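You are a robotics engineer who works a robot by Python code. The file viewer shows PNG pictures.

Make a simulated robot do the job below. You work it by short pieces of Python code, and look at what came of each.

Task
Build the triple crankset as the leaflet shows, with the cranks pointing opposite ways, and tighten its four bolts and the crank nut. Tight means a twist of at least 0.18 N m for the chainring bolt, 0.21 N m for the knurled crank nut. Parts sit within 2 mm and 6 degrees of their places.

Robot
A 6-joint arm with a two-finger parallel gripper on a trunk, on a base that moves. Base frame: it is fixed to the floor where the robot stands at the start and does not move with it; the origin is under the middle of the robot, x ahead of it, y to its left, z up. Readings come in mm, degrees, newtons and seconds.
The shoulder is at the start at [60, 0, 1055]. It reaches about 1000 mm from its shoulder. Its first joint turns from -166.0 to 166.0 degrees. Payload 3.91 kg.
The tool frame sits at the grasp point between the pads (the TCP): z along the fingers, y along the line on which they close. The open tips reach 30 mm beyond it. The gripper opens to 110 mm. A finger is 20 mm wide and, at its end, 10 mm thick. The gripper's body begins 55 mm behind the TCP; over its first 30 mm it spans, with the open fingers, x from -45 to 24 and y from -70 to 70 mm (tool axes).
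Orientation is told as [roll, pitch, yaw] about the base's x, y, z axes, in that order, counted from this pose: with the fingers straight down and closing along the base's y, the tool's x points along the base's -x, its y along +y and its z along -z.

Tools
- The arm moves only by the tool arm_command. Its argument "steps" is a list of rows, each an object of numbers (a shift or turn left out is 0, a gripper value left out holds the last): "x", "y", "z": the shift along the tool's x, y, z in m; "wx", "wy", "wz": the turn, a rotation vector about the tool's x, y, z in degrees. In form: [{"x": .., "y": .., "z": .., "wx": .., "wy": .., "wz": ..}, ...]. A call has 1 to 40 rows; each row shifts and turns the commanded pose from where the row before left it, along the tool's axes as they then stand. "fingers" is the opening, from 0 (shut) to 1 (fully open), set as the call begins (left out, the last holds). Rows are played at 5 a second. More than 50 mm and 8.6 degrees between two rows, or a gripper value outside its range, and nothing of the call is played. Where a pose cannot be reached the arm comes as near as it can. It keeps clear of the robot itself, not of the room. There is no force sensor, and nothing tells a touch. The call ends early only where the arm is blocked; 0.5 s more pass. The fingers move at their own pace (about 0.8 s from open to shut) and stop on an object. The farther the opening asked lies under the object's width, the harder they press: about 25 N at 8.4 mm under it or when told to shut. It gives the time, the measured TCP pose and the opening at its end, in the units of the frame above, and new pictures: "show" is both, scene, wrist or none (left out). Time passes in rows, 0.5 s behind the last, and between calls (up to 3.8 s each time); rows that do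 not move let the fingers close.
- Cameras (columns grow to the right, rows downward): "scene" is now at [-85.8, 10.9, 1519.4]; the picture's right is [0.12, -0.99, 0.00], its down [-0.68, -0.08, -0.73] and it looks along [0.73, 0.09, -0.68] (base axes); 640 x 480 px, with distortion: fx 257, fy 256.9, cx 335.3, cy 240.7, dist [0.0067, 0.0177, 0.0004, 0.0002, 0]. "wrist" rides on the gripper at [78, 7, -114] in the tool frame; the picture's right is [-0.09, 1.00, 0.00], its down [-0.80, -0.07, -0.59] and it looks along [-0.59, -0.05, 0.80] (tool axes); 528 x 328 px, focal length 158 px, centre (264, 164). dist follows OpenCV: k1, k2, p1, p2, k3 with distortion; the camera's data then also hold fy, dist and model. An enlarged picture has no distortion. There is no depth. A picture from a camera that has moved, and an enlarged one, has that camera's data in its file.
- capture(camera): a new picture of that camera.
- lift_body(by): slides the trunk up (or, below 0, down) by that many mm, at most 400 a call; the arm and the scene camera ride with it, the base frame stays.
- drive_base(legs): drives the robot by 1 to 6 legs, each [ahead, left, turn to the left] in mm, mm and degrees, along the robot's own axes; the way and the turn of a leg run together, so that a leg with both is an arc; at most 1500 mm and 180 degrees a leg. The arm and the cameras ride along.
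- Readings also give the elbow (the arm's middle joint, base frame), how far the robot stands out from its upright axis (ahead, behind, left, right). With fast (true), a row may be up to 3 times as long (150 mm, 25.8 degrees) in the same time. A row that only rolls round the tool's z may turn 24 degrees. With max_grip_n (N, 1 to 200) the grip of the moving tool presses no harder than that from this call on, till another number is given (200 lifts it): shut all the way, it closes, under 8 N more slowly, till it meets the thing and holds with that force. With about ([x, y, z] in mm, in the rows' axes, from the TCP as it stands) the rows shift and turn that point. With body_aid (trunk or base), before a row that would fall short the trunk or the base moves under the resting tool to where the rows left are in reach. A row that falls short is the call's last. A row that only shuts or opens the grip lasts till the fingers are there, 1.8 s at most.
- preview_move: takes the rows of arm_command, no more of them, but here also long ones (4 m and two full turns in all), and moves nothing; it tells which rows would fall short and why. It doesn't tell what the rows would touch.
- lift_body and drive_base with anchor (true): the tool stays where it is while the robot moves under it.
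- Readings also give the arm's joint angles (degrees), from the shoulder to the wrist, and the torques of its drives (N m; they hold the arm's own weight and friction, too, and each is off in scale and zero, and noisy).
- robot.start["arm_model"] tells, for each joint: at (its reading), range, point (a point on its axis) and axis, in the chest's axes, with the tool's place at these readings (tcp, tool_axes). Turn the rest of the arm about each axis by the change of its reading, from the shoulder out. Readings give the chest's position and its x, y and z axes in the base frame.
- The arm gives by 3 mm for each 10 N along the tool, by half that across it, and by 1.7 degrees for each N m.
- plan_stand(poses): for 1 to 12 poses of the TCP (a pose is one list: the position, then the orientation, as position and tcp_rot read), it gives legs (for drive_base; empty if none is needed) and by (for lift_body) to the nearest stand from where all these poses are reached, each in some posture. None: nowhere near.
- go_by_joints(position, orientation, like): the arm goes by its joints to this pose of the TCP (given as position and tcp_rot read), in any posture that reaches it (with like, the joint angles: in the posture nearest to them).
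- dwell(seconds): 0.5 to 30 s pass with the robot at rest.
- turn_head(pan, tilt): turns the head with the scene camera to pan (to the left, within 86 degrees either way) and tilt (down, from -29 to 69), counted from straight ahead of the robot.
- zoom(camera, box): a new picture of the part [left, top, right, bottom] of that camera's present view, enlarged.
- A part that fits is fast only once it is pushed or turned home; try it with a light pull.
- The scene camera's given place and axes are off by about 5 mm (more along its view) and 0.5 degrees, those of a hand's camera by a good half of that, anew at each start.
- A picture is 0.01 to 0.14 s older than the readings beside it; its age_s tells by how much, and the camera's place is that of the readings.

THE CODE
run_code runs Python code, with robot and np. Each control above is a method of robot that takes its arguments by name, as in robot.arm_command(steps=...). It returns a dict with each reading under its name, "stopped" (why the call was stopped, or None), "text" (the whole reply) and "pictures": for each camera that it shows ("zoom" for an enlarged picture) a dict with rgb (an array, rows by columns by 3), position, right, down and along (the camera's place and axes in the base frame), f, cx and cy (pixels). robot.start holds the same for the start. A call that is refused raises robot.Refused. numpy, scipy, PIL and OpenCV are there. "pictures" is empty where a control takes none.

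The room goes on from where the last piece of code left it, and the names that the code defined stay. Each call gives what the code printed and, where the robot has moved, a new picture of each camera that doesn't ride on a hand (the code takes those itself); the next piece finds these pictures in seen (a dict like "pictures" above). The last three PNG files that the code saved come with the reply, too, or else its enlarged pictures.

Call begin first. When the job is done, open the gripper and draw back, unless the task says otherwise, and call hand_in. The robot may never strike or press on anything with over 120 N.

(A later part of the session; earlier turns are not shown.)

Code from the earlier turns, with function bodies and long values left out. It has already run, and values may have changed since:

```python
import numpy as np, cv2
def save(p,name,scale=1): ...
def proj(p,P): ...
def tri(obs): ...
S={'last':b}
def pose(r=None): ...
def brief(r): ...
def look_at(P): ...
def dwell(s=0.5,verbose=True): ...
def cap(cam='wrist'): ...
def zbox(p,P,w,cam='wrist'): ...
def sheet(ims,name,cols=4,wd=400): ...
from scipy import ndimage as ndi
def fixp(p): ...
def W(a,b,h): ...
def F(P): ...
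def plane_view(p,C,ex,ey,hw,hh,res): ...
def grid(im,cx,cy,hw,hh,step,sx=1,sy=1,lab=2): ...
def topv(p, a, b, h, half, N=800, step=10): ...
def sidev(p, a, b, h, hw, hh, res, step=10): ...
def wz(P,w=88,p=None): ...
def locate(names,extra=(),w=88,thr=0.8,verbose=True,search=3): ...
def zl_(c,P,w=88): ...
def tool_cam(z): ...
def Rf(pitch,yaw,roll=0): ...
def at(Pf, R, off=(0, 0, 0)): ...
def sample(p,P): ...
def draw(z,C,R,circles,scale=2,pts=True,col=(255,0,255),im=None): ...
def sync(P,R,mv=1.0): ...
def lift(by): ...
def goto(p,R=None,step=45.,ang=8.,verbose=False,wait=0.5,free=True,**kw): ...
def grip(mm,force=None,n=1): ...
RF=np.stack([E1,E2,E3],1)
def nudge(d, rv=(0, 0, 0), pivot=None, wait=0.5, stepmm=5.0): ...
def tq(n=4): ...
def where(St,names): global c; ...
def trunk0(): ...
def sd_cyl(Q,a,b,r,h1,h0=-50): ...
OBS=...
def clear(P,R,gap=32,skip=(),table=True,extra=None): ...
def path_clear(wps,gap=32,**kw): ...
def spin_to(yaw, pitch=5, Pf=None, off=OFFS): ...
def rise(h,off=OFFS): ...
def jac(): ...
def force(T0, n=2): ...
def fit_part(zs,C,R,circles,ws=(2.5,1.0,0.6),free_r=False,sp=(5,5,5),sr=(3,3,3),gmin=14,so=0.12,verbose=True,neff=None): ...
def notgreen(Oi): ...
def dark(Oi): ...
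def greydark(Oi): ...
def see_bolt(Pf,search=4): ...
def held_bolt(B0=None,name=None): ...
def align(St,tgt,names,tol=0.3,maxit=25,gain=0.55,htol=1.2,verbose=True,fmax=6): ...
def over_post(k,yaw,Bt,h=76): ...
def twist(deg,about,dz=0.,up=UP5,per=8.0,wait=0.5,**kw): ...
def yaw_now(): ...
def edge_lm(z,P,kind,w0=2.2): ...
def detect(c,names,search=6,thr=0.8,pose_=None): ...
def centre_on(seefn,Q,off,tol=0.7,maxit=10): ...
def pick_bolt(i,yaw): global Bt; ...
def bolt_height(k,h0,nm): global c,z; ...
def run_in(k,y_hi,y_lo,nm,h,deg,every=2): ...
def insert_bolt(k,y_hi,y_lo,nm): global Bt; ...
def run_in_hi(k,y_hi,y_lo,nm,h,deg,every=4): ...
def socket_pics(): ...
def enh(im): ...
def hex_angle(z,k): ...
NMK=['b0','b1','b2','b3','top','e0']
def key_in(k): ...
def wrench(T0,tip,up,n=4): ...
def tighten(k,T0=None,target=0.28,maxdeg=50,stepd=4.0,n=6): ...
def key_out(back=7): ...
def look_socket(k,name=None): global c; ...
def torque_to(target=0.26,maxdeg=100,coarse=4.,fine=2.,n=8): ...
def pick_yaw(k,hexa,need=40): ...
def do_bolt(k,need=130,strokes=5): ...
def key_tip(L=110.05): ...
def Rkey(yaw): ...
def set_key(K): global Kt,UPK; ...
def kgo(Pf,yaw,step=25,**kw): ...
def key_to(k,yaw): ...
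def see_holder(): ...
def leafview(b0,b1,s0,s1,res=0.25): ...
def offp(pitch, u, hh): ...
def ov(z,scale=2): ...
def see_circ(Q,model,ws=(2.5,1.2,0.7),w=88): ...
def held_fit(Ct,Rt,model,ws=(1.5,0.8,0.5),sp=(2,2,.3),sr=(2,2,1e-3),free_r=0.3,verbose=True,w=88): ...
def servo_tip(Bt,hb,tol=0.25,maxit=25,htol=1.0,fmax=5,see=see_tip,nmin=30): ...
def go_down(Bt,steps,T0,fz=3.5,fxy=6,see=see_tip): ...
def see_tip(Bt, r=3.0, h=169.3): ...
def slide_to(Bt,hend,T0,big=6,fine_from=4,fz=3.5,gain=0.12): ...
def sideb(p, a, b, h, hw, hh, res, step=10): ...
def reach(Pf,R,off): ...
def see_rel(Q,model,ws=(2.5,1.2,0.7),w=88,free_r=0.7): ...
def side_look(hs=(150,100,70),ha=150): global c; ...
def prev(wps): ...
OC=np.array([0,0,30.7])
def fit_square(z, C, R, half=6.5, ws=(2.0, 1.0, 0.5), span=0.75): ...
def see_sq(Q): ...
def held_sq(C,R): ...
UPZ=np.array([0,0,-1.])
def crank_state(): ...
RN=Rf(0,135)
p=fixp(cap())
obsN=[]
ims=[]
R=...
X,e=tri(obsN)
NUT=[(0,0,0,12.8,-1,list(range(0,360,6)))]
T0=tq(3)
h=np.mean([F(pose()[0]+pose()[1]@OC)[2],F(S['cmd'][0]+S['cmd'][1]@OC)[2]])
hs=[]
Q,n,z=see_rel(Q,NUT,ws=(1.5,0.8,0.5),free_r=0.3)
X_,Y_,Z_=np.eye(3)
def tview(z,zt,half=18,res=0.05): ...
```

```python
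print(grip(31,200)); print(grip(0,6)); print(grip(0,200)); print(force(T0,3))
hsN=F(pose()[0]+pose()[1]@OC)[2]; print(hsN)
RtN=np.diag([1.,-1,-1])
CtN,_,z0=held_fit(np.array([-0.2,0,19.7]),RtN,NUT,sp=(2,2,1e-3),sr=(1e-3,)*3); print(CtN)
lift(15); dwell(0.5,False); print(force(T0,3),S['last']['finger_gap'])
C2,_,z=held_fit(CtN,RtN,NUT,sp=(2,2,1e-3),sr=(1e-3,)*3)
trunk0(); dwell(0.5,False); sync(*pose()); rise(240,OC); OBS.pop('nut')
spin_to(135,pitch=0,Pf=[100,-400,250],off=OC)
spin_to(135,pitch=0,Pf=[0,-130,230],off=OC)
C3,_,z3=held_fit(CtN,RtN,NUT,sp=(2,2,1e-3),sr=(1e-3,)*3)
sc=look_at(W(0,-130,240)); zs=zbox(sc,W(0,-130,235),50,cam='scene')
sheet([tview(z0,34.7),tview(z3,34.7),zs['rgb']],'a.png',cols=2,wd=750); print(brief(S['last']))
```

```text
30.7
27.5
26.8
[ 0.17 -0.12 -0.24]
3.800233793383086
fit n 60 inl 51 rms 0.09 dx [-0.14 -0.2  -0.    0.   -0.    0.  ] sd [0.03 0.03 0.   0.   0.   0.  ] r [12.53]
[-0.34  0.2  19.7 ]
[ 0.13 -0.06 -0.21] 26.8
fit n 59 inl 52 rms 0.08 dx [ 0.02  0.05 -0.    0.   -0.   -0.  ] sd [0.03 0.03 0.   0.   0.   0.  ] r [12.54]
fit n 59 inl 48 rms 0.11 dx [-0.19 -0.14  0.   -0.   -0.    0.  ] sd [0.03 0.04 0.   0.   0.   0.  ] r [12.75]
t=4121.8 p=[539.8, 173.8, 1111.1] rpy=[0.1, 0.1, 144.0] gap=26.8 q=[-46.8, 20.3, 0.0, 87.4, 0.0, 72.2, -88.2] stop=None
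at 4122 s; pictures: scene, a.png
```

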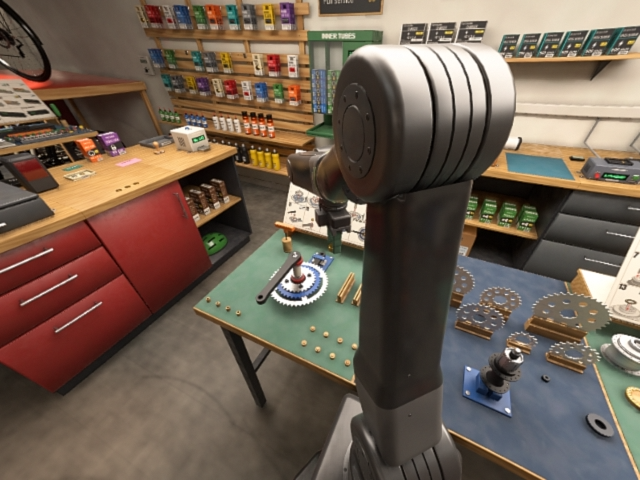

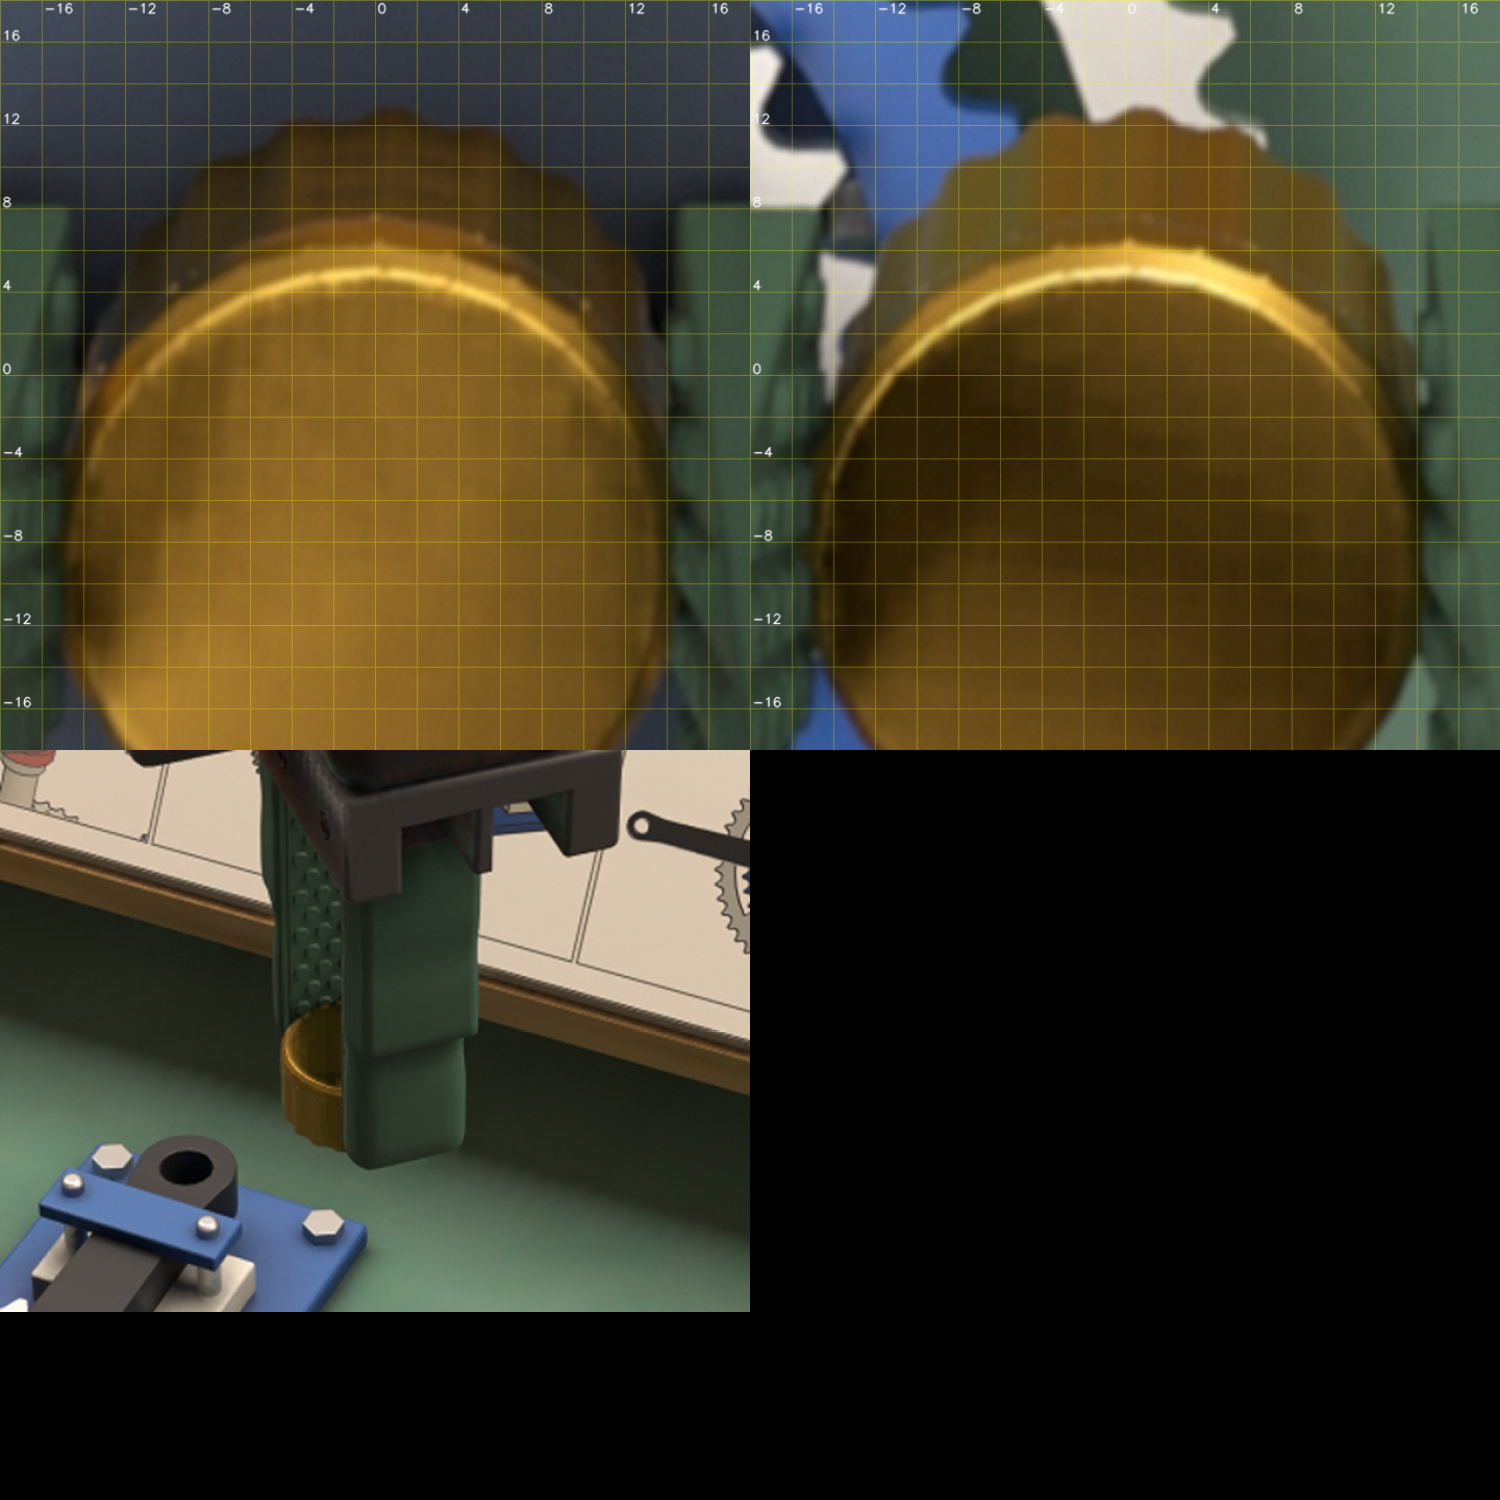

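```python
cs=F(sc['position']); N0=F(pose()[0]); az=np.degrees(np.arctan2(N0[1]-cs[1],N0[0]-cs[0])); print(cs,az)
spin_to(az+90,pitch=0,off=OC)
P_,Rr=pose(); zs=zbox(cap('scene'),P_+Rr@[0,0,20],40,cam='scene')
im=plane_view(zs,P_+Rr@[0,0,22],Rr[:,0],-Rr[:,2],25,30,0.06)
save(grid(im,0,0,25,30,2),'a.png')
```

```text
[-490.18 -359.24  675.6 ] 24.861078746061878
at 4124 s; pictures: scene, a.png
```

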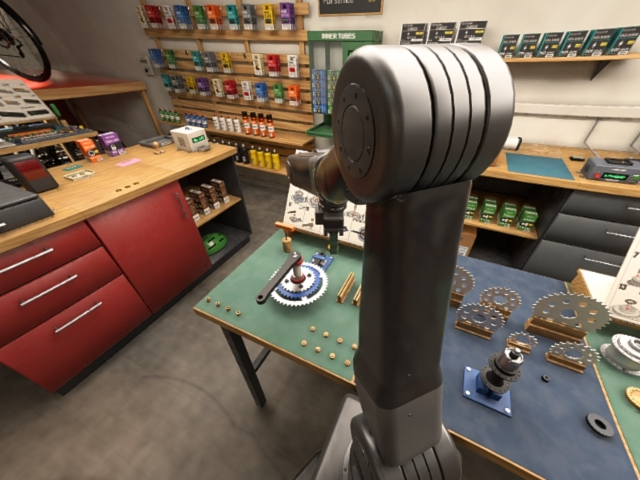

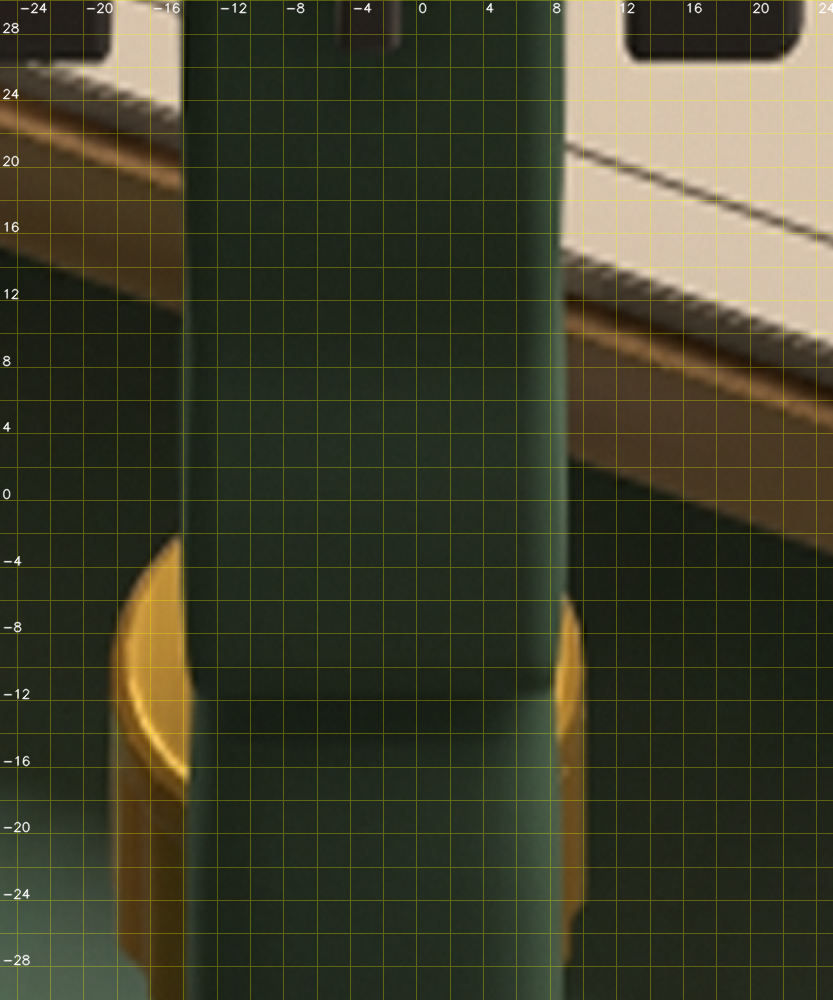

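```python
BN=np.array([-1.3,0.1,34.5])
for y in range(-110,230,30):
    R=Rf(0,y); print(y,clear(at([0,0,158.3],R,BN),R,gap=40,skip=('spindle','crank','cupB')),end=' | ')
spin_to(215,pitch=0,Pf=[0,0,215],off=BN)
RN=Rf(0,215); goto(at([0,0,200],RN,BN),RN,step=10); print(brief(S['last']))
c=locate(NMK); print(F(c['P']+c['R']@BN))
e,n,z,C=see_tip(BN); print(e,n)
sheet([c['full']['rgb'],draw(z,C,S['Rt'],[(0,0,0,3)])],'a.png',cols=2,wd=750)
```

```text
-110 (37.5, 'fingers', 'sleeve') | -80 (37.5, 'fingers', 'sleeve') | -50 (37.5, 'fingers', 'sleeve') | -20 (37.5, 'fingers', 'sleeve') | 10 (37.5, 'fingers', 'sleeve') | 40 (37.5, 'fingers', 'sleeve') | 70 (37.5, 'fingers', 'sleeve') | 100 (37.5, 'fingers', 'sleeve') | 130 (37.5, 'fingers', 'sleeve') | 160 (37.5, 'fingers', 'sleeve') | 190 (37.5, 'fingers', 'sleeve') | 220 (37.5, 'fingers', 'sleeve') | t=4129.2 p=[516.0, 304.3, 1082.5] rpy=[0.3, 0.0, -135.8] gap=26.8 q=[-56.9, 32.8, 0.0, 74.2, -0.2, 72.9, -158.2] stop=None
loc ['b1', 'b2', 'b3'] corr [-0.29  0.79  0.74  0.02  0.02 -0.02] sd [0.29 0.3  0.48] maxres 0.7 TCP F [ -0.16   2.06 233.67] rpy [   0.14    0.09 -135.81]
[ -1.07   1.19 199.17]
[ -1.13   1.22 198.7 ] 23
at 4129 s; pictures: scene, a.png
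```

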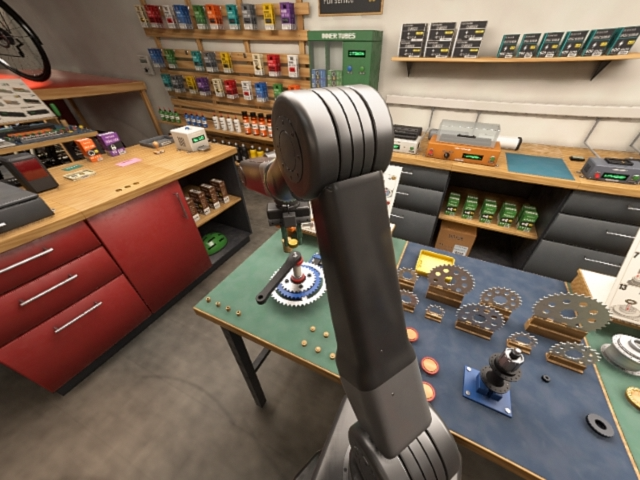

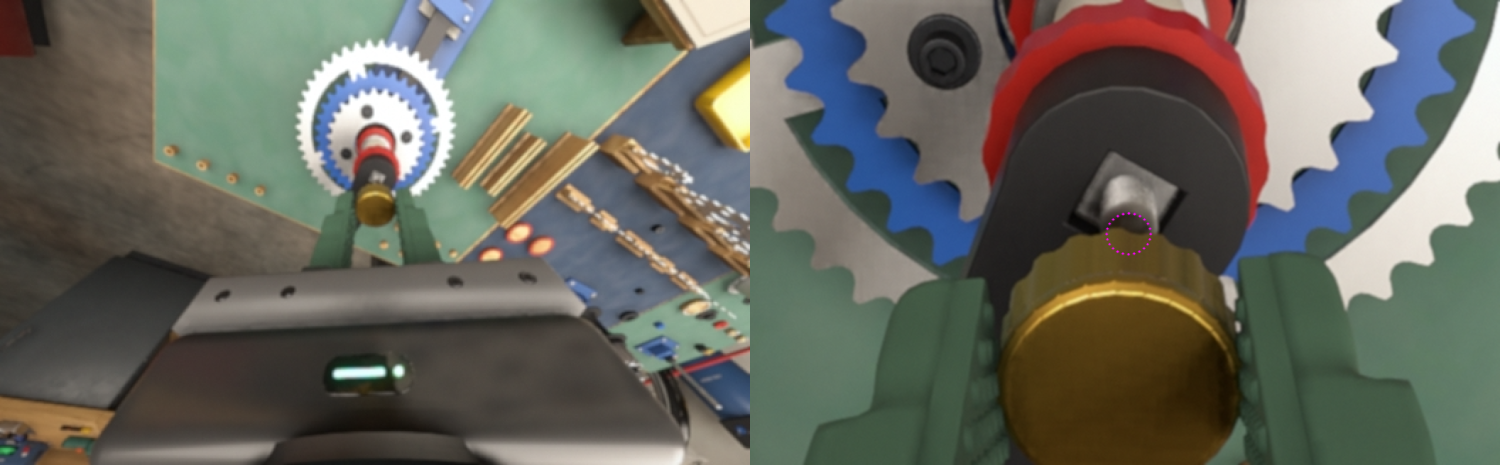

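```python
NMB=['b0','b1','b2','b3']
nudge([1.0,-1.1,-26.5],stepmm=5)
ok=align(BN,[0,0,172.5],NMB,tol=0.25)
if ok:
    T0=tq(4)
    for i in range(9):
        lift(-1.0); dwell(0.5,False); f=force(T0); q=where(BN,NMB); print(q,f)
        if f[2]>2.5: break
z=zl_(c,W(0,0,170)); zs=zbox(cap('scene'),W(0,0,170),45,cam='scene')
sheet([z['rgb'],zs['rgb']],'a.png',cols=2,wd=750)
```

```text
aligned [0.15 0.02 0.45] 11 ['b1', 'b2', 'b3']
[  0.18  -0.27 171.95] [-0.03  0.06 -0.08]
[  0.16  -0.15 170.72] [ 0.12  0.   -0.39]
[  0.11  -0.22 170.11] [0.11 0.11 0.02]
[ -0.19   0.17 168.74] [-0.03 -0.01 -0.03]
[ -0.01   0.07 168.26] [ 0.04  0.21 -0.25]
[ -0.13  -0.24 167.26] [ 0.18  0.14 -0.29]
[  0.24  -0.12 166.08] [ 0.15  1.24 -0.04]
[  0.08  -0.11 165.6 ] [0.26 1.34 1.83]
[  0.08  -0.12 165.6 ] [0.23 1.17 4.39]
at 4154 s; pictures: scene, a.png
```

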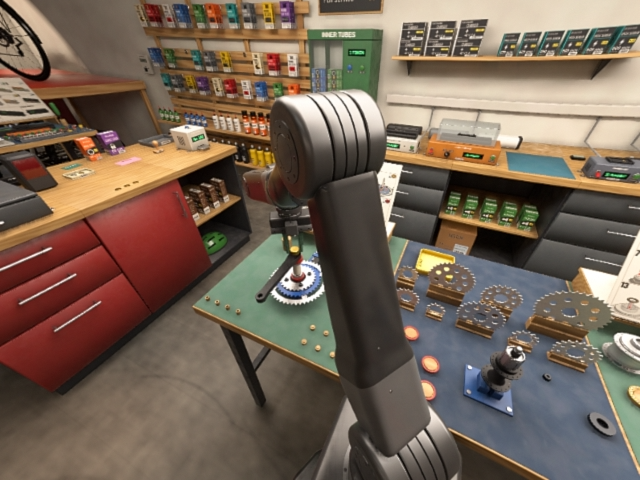

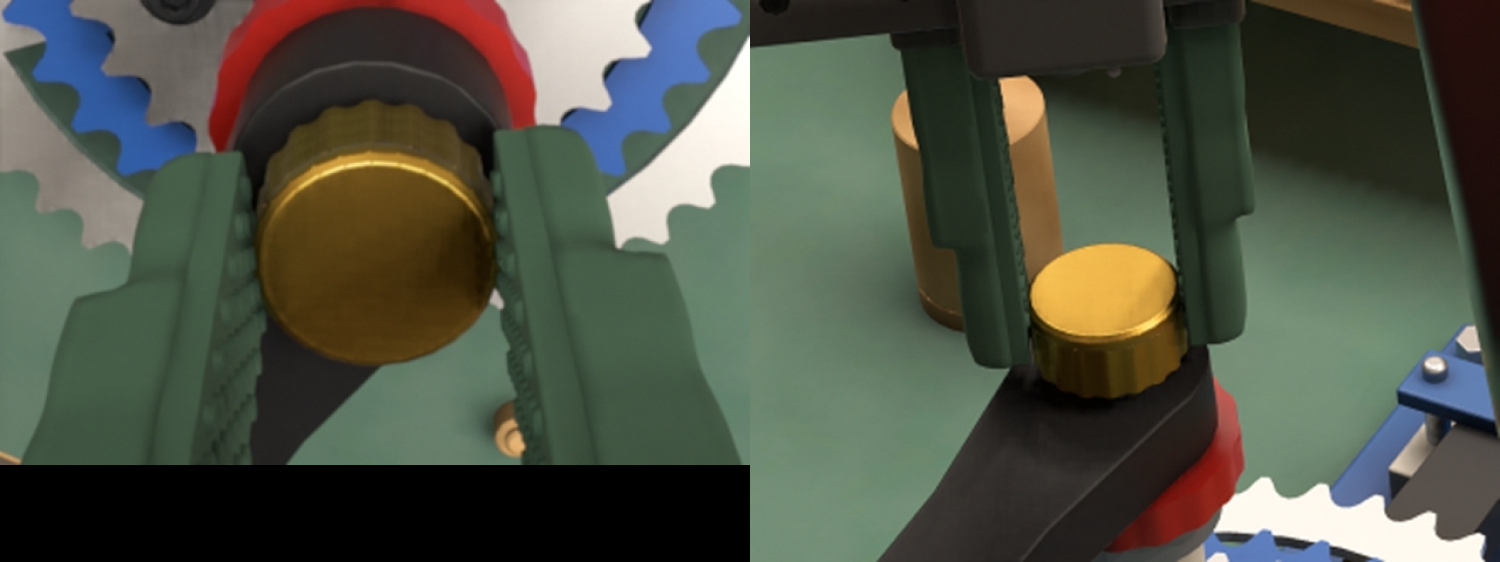

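```python
for i in range(4):
    twist(-80,BN,dz=-0.25,up=UPZ); f,tau,t7=wrench(T0,BN,UPZ,3); q=where(BN,NMB); print('yaw %.0f'%yaw_now(),q,list(c['obs']),f,'tau %.3f t7 %.3f'%(tau,t7),S['last']['joint angles'][6],S['last']['finger_gap'])
    if np.hypot(*f[:2])>9 or abs(tau)>0.15: break
q1=q; T1=tq(3); lift(2.5); dwell(0.5,False); q2=where(BN,NMB); print('pull',q2,force(T1)); lift(-2.0); dwell(0.5,False)
C2,_,zz_=held_fit(CtN,RtN,NUT,sp=(2,2,1e-3),sr=(1e-3,)*3)
z=zl_(c,W(0,0,170)); zs=zbox(cap('scene'),W(0,0,170),45,cam='scene')
sheet([z['rgb'],zs['rgb']],'a.png',cols=2,wd=750)
```

```text
yaw 135 [ -0.05  -0.19 165.44] ['b0', 'b2', 'b3'] [-2.12 -0.6   4.8 ] tau 0.036 t7 0.037 -78.4 26.7
yaw 55 [  0.11   0.08 164.17] ['b0', 'b2'] [-0.77 -2.87  2.88] tau 0.054 t7 0.053 1.9 26.7
yaw -25 [  0.08  -0.04 164.5 ] ['b1', 'b3'] [-2.3   0.87  2.03] tau -0.023 t7 -0.023 81.5 26.7
yaw -105 [ -0.16  -0.1  164.  ] ['b1', 'b2', 'b3'] [-2.79  0.02 -0.58] tau -0.035 t7 -0.037 161.6 26.7
pull [ -0.15  -0.05 164.06] [-0.04  0.7  -6.8 ]
fit n 60 inl 56 rms 0.09 dx [ 0.34 -0.16 -0.   -0.   -0.   -0.  ] sd [0.03 0.03 0.   0.   0.   0.  ] r [12.62]
at 4171 s; pictures: scene, a.png
```

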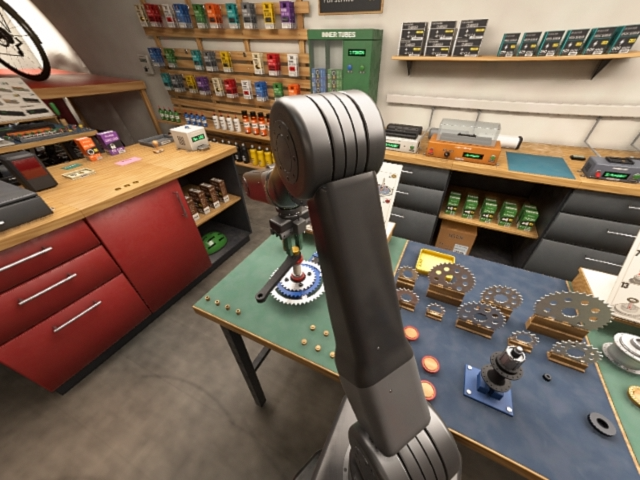

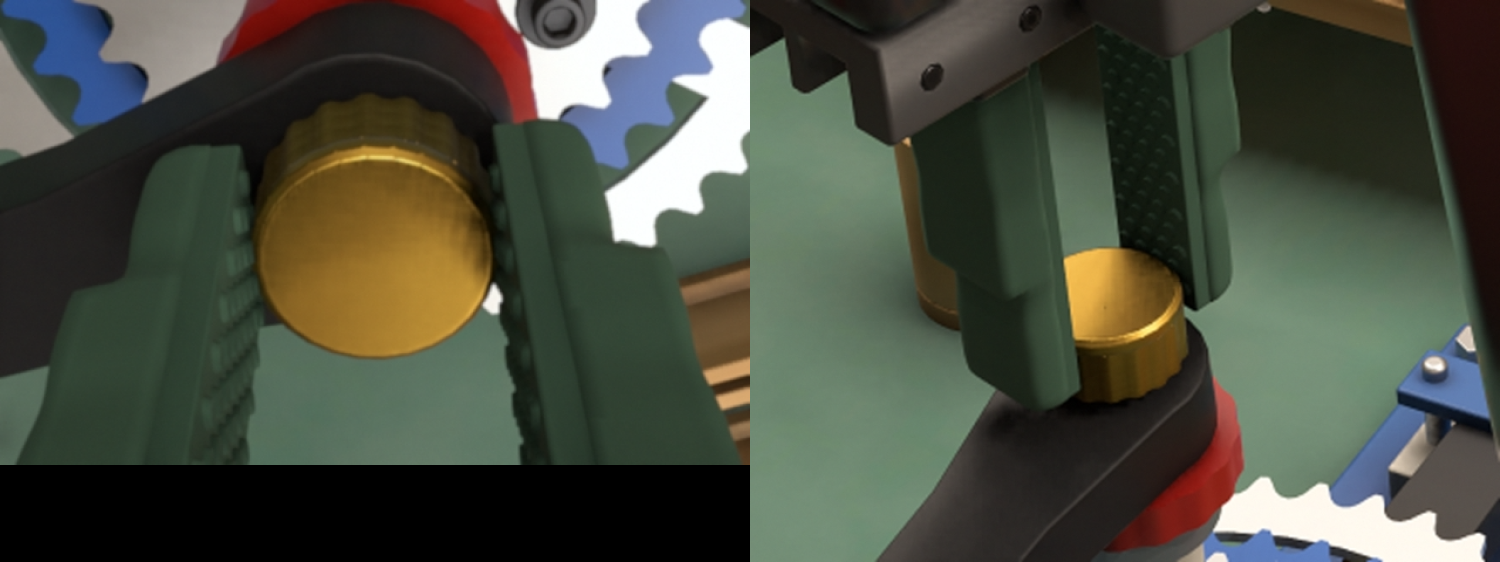

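```python
BN0=np.array([0,0,34.5])
def nut_h():
    # height of the nut's bottom from its top face, seen on the spindle axis
    global c
    c=locate(NMB,verbose=False); z=zl_(c,W(0,0,S['hn']+14))
    X,_=fit_part([z],W(0,0,S['hn']+13.8),RF,NUT,ws=(1.5,0.8,0.5),sp=(2,2,1e-3),sr=(1e-3,)*3,free_r=0.3,verbose=False,gmin=10)
    o=c['pose'][0]; d=X-o; u=d[:2]/np.linalg.norm(d[:2]); t=((W(0,0,0)-o)[:2]@u)/np.linalg.norm(d[:2])
    return F(o+d*t)[2]-13.8,S['fit']['n'],z
def rewind(y_hi=215,tol=0.45):
    grip(37,200); y=-S['last']['joint angles'][0]-S['last']['joint angles'][6]
    twist(y_hi-y,BN0,up=UPZ); sync(*pose(),mv=3.0)
    R=Rf(0,y_hi); goto(at([0,0,S['hn']]+S.get('bias',np.zeros(3)),R,BN0),R,step=3)
    align(BN0,[0,0,S['hn']],NMB,tol=tol,htol=0.7,verbose=False)
    S['bias']=F(S['cmd'][0]+S['cmd'][1]@BN0)-[0,0,S['hn']]
    hn,n,z=nut_h(); print('nut bottom %.1f (%d) reckoned %.1f'%(hn,n,S['hn']),'bias',S['bias']); return hn,z
def stroke(total=320,chunk=40,pitch=1.4,tmax=0.12,n=3):
    T0=tq(5); g=grip(0,200); assert 25.5<g<28.5,g
    tot=0; out=[]
    while tot<total:
        twist(-chunk,BN0,dz=-pitch*chunk/360,up=UPZ,wait=0); tot+=chunk; S['hn']-=pitch*chunk/360
        tq(2); f,tau,t7=wrench(T0,BN0,UPZ,n); out.append('%d:%.2f/%.0f'%(tot,tau,f[2]))
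        if tau>tmax or np.hypot(*f[:2])>10: break
    q=where(BN0,NMB); print(' '.join(out),'f',f,'hand',q,S['last']['finger_gap']); return tau,tot,T0
S['hn']=164.0; S['bias']=np.zeros(3)
for k in range(2):
    hn,z=rewind(); tau,tot,T0=stroke()
    if tot<320: break
hn,z=rewind()
zs=zbox(cap('scene'),W(0,0,165),45,cam='scene')
sheet([z['rgb'],zs['rgb']],'a.png',cols=2,wd=750)
```

```text
nut bottom 163.5 (47) reckoned 164.0 bias [ 0.56 -0.26 -0.2 ]
40:0.02/-1 80:0.06/-3 120:0.02/-1 160:0.02/-1 200:-0.06/-1 240:-0.02/-3 280:0.02/-4 320:0.07/-4 f [-2.16 -1.2  -4.13] hand [ -0.09   0.01 163.19] 27.2
nut bottom 162.4 (48) reckoned 162.8 bias [ 0.27 -0.15 -0.68]
40:0.04/-1 80:0.03/-0 120:-0.03/-0 160:-0.02/-0 200:0.00/-7 240:0.04/-6 280:-0.04/-7 320:-0.02/-7 f [-1.34  1.23 -6.83] hand [  0.11   0.44 162.57] 27.0
nut bottom 161.2 (45) reckoned 161.5 bias [ 0.6  -1.21 -1.43]
at 4269 s; pictures: scene, a.png
```

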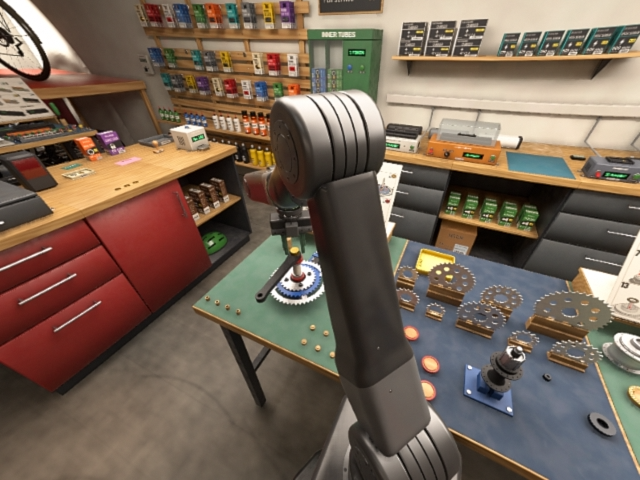

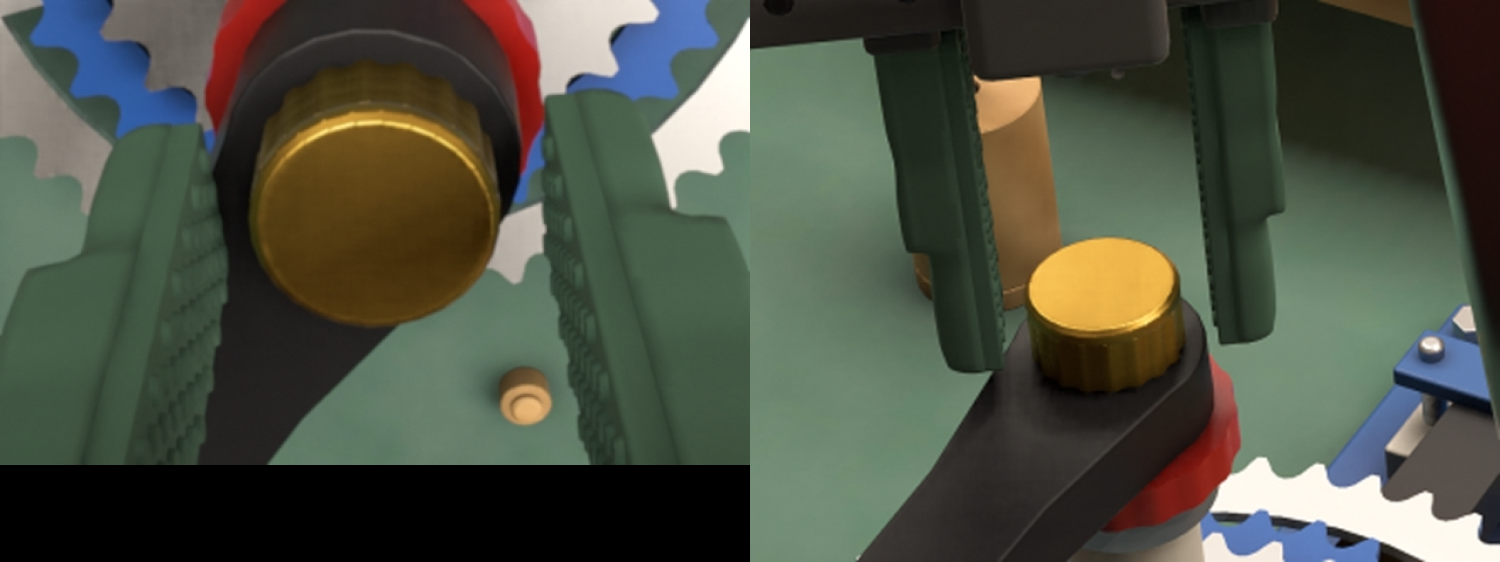

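```python
S['hn']=161.2; ims=[]
for k in range(3):
    tau,tot,T0=stroke(chunk=20,pitch=1.5,tmax=0.13)
    if tot<320: break
    hn,z=rewind(); S['hn']=hn
    ims.append(zbox(cap('scene'),W(-70,0,150),110,cam='scene')['rgb'])
ims.append(zbox(cap('scene'),W(-70,0,150),110,cam='scene')['rgb'])
sheet(ims,'a.png',cols=2,wd=750); print(tau,tot,S['last']['joint angles'])
```

```text
20:-0.04/2 40:0.02/2 60:0.05/2 80:0.04/2 100:0.00/-1 120:-0.03/-1 140:0.05/-1 160:-0.05/-1 180:-0.01/-7 200:-0.01/-4 220:0.05/-6 240:0.05/-4 260:0.03/-6 280:-0.03/-7 300:-0.00/-5 320:-0.01/-4 f [-1.08  1.18 -3.58] hand [ -0.22  -0.29 160.81] 27.0
nut bottom 160.0 (45) reckoned 159.9 bias [ 0.25 -0.39 -0.81]
20:0.01/3 40:0.04/2 60:0.06/2 80:0.06/3 100:0.11/-0 120:0.11/-3 140:0.07/-0 160:0.12/-1 180:0.10/-0 200:0.14/-0 f [ 1.54 -2.31 -0.31] hand [ -0.12  -0.24 159.42] 26.5
0.14278709161788392 200 [-56.9, 34.6, 0.0, 77.1, -0.2, 68.2, 41.7]
at 4337 s; pictures: scene, a.png
```

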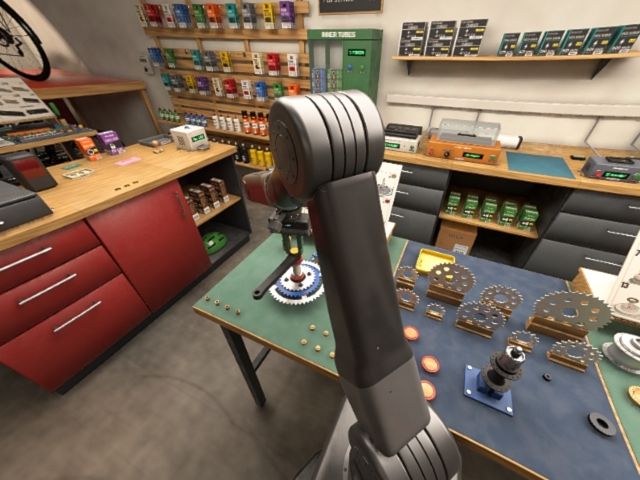

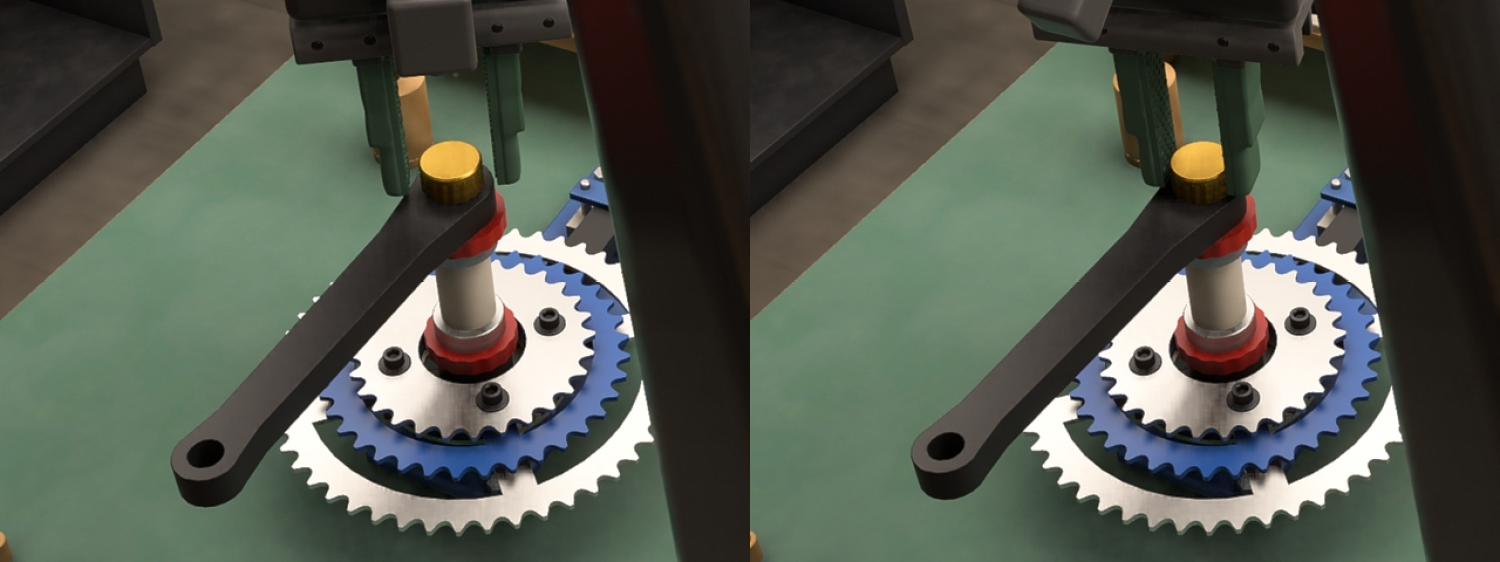

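```python
def eye_uv():
    z=zbox(cap('scene'),W(-170,0,155),40,cam='scene')
    C,_=fit_part([z],W(*S.get('eye',[-170,0,156])),RF,[(0,0,0,6.9,1,list(range(0,360,8)))],ws=(4,2,1,0.6),sp=(6,6,1e-3),sr=(1e-3,)*3,gmin=5,verbose=False,free_r=0.2)
    S['eye']=F(C); return F(C),S['fit']['n'],z
def flute():
    # phase (deg) of the nut's bottom rim ridges in the tool frame
    z=tool_cam(zbox(tool_cam(cap()),[0,0,25],88)); a=np.radians(np.arange(-40,40.1,1.)); r=np.arange(11.5,16.5,0.05)
    P=np.stack([np.cos(a)[:,None]*r,np.sin(a)[:,None]*r,34.5+0*a[:,None]*r],-1); v=sample(z,P)[0]; g=v[...,0]-v[...,2]
    d=-ndi.gaussian_filter1d(g,3,axis=1,order=1); rr=r[np.argmax(d,1)]; rr=rr-np.polyval(np.polyfit(a,rr,2),a)
    s=(rr*np.exp(1j*18*a)).mean(); return round(float(np.degrees(np.angle(s))/18),1),round(float(abs(s)),2),z
def fine(total,chunk=10,tmax=0.30,n=6,pitch=1.3):
    tot=0; rec=[]
    while tot<total and S['last']['joint angles'][6]<168-chunk:
        twist(-chunk,BN0,dz=-pitch*chunk/360,up=UPZ,wait=0); tot+=chunk
        tq(3); f,tau,t7=wrench(T0,BN0,UPZ,n); ph,am,z=flute(); ey,ne,ze=eye_uv(); rec.append(tau)
        print(tot,'tau %.3f t7 %.3f'%(tau,t7),f,'gap',S['last']['finger_gap'],'flute',ph,am,'eye',ey[:2],ne)
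        if tau>tmax+0.03 or (len(rec)>1 and np.mean(rec[-2:])>tmax) or np.hypot(*f[:2])>10: break
    return z,ze
print(flute()[:2],eye_uv()[:2])
z,ze=fine(120)
sheet([tview(z,34.5),ze['rgb']],'a.png',cols=2,wd=750)
```

```text
(-5.6, 0.19) (array([-167.99,    1.24,  156.  ]), 15)
10 tau 0.110 t7 0.110 [ 1.73 -2.88 -0.39] gap 26.5 flute -7.3 0.17 eye [-165.76    1.33] 11
20 tau 0.142 t7 0.142 [ 0.08  0.7  -0.55] gap 27.0 flute 8.0 0.15 eye [-164.9     2.04] 12
30 tau 0.100 t7 0.098 [-0.44  1.51 -0.44] gap 26.9 flute -1.0 0.26 eye [-165.38    1.51] 13
40 tau 0.162 t7 0.167 [ 0.77 -2.06 -0.74] gap 26.8 flute -6.8 0.2 eye [-164.24    2.55] 12
50 tau 0.166 t7 0.163 [-0.01  1.91  2.02] gap 27.2 flute 6.6 0.16 eye [-164.91    1.95] 17
60 tau 0.079 t7 0.078 [ 0.    0.43 -0.74] gap 27.2 flute -2.9 0.15 eye [-165.56    1.14] 12
70 tau 0.136 t7 0.135 [ 1.17 -2.37 -0.42] gap 26.8 flute 7.9 0.15 eye [-164.1    2.6] 13
80 tau 0.057 t7 0.057 [-0.4   0.89 -0.69] gap 27.1 flute -1.7 0.15 eye [-164.5     2.13] 17
90 tau 0.119 t7 0.122 [-1.63 -2.49 -2.57] gap 27.0 flute 8.8 0.15 eye [-165.08    1.68] 11
100 tau 0.092 t7 0.093 [-0.76  1.64 -0.63] gap 26.9 flute -1.4 0.14 eye [-165.36    1.39] 10
110 tau 0.057 t7 0.057 [ 1.47 -2.41 -0.37] gap 26.9 flute 8.9 0.15 eye [-164.63    2.17] 10
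120 tau 0.180 t7 0.178 [ 1.81  1.76 -0.61] gap 27.0 flute 0.1 0.15 eye [-164.9     1.93] 12
at 4372 s; pictures: scene, a.png
```

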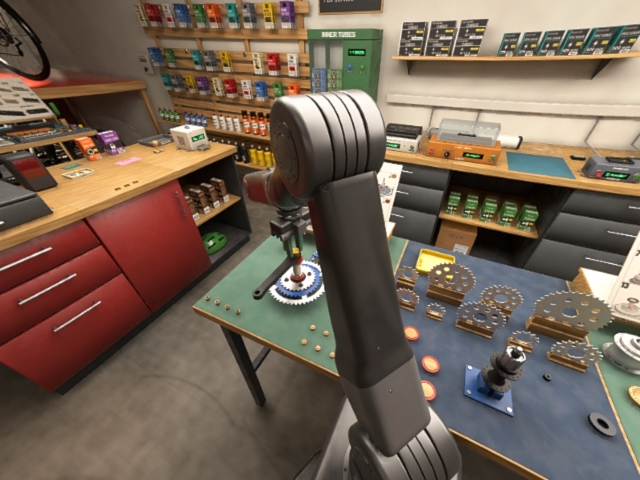

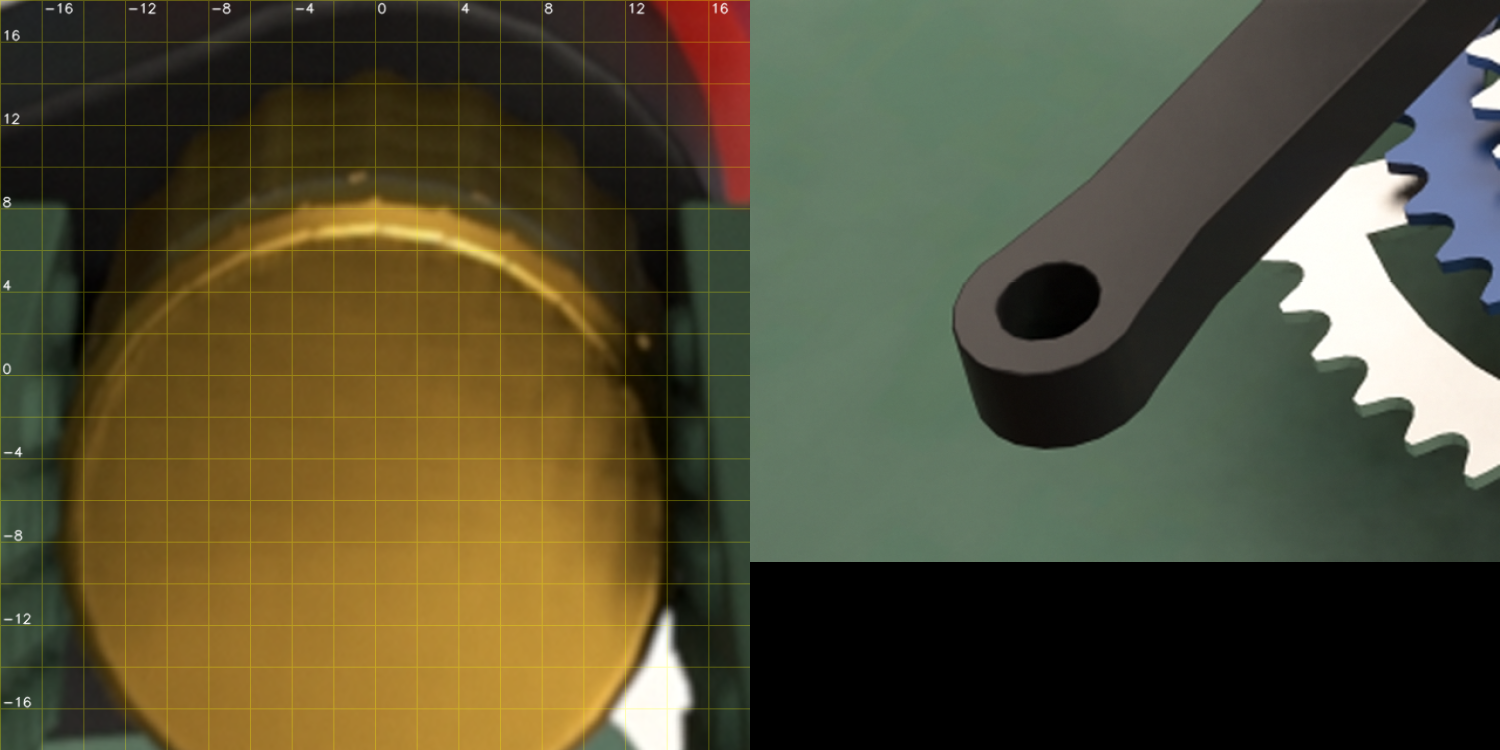

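```python
print(grip(40,200)); S['hn']=159.0
hn,n,z=nut_h(); print(hn,n)
lift(20); trunk0(); dwell(0.5,False); sync(*pose()); rise(225,OC)
OBS['nut']=lambda Q:sd_cyl(Q,0,0,14,174,158)
def crank_view():
    global c
    spin_to(90,pitch=0,Pf=[-20,-70,230],off=OC); grip(80,200)
    R=Rf(-25,90); P=at([-10,-80,170],R,OC); d=path_clear([tuple(S['cmd'][:2]),(P,R)],gap=80); print(d); assert d[0]>10
    goto(P,R,step=15); c=locate(NMK); print(F(c['pose'][0]))
    z1=zl_(c,W(0,0,155)); 
    nudge([-110,0,0],stepmm=15); c=locate(NMK); z2=zl_(c,W(-165,0,150)); print(F(c['pose'][0]))
    return z1,z2
z1,z2=crank_view(); ZC=(z1,z2)
sheet([z1['rgb'],z2['rgb'],sidev(z1,0,-14,158,24,20,0.06,2),sidev(z2,-168,-12.7,150,24,20,0.06,2)],'a.png',cols=2,wd=750)
```

```text
40.3
158.79179235892644 56
(54.3, 'fingers', 'crank')
loc ['b0', 'b1', 'b2', 'b3', 'e0'] corr [ 0.56 -0.48 -0.03 -0.02  0.07 -0.08] sd [0.31 0.27 0.29] maxres 1.3 TCP F [-10.65 -91.99 199.45] rpy [ -0.26 -24.91  99.04]
[ -17.26 -206.53  264.69]
loc ['b0', 'b1', 'b2', 'e0'] corr [ 1.12 -0.24 -0.01 -0.03  0.07 -0.07] sd [0.25 0.34 0.35] maxres 1.2 TCP F [-118.14  -92.3   198.22] rpy [ -0.28 -24.84  99.07]
[-124.73 -206.75  263.6 ]
at 4390 s; pictures: scene, a.png
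```

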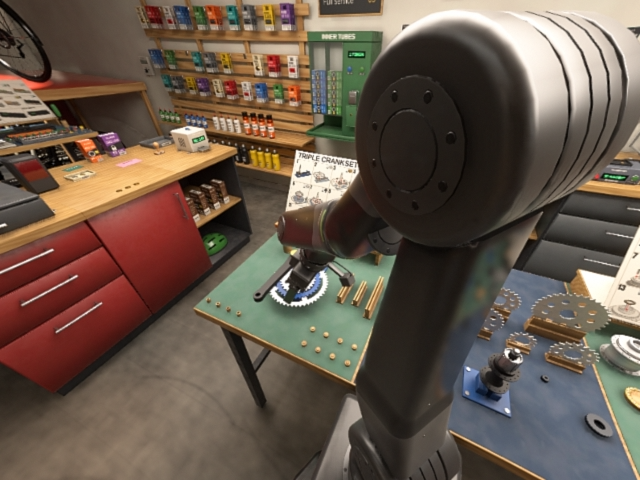

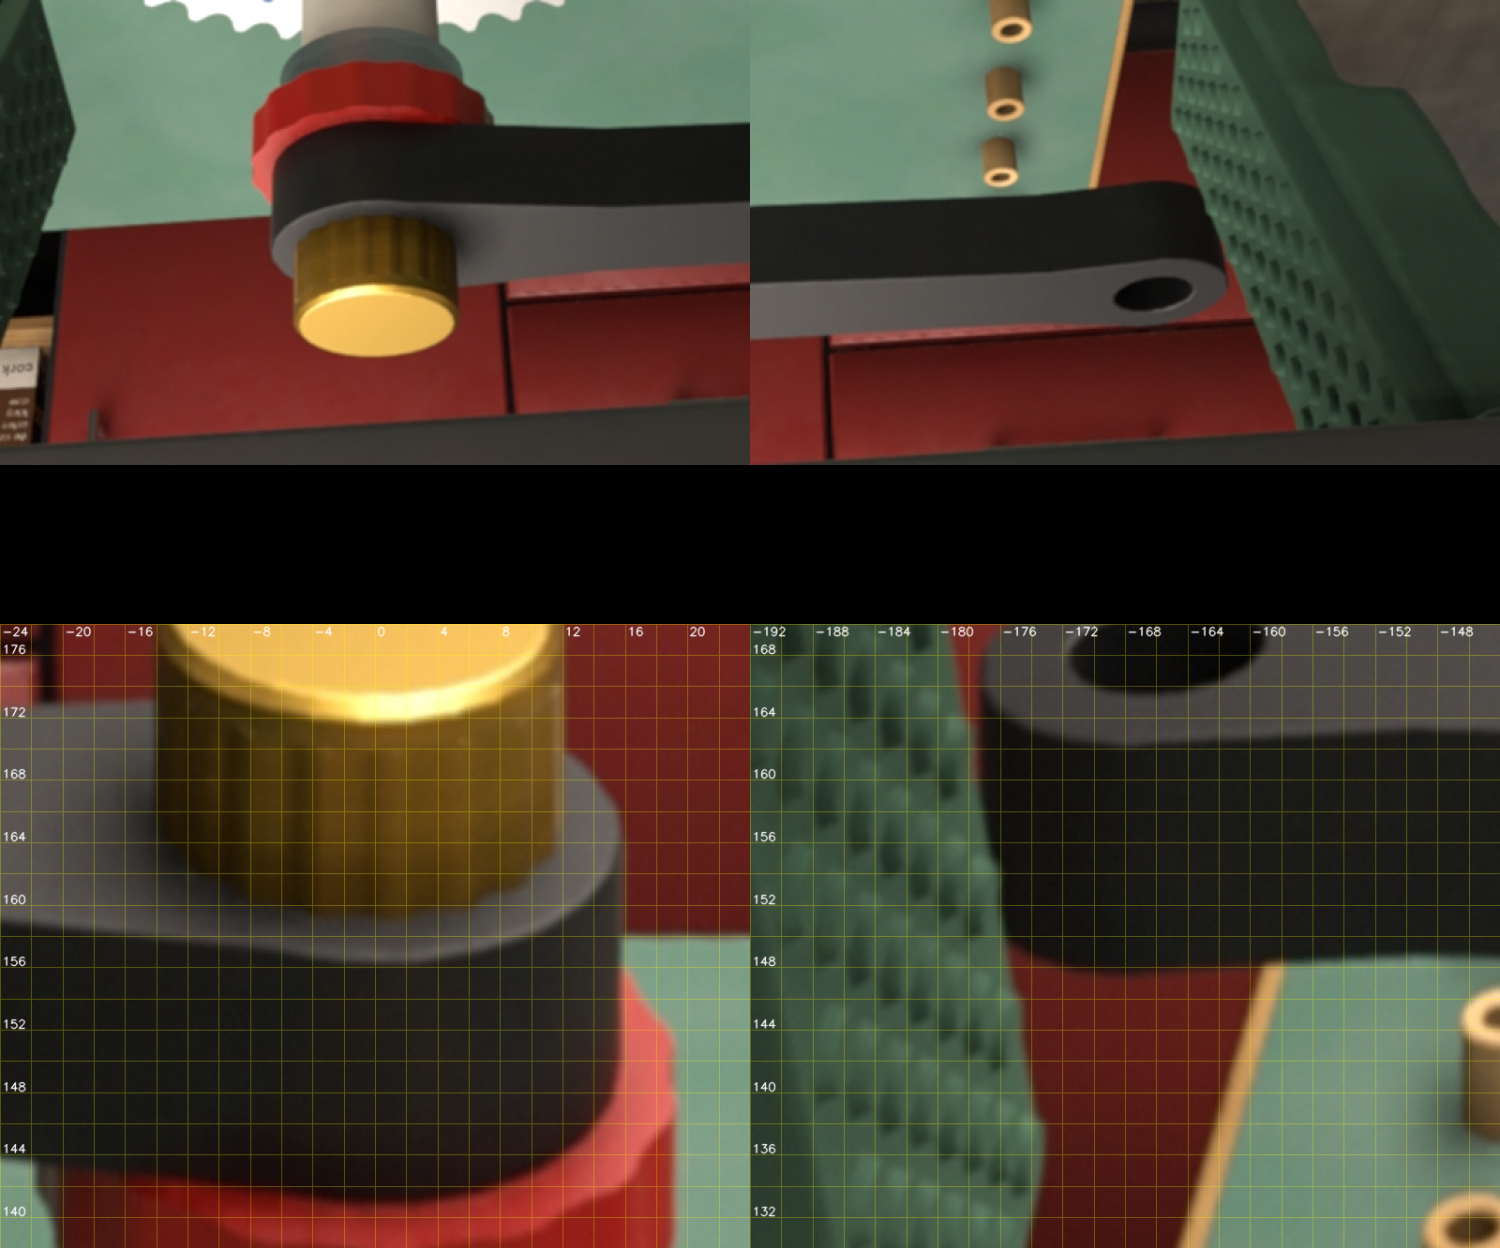

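```python
EYE=[(0,0,0,6.9,1,list(range(0,360,8)))]
def eye_top(zside=None):
    global c
    R=Rf(0,90); goto(at([-130,-76,215],R,OC),R,step=20); c=locate(NMK+['g%d'%i for i in range(8)]); z=zl_(c,W(-170,5,158)); return z
z3=eye_top()
sheet([topv(z3,-170,5,158.3,22,750,2),topv(ZC[1],-170,5,158.3,22,750,2)],'a.png',cols=2,wd=750)
```

```text
loc ['b0', 'b2', 'e0', 'g0', 'g1', 'g2', 'g4', 'g5'] corr [ 0.    1.13 -0.29  0.04  0.07 -0.06] sd [0.27 0.32 0.19] maxres 0.7 TCP F [-128.14  -75.42  246.26] rpy [-0.14 -0.12 98.98]
at 4392 s; pictures: scene, a.png
```

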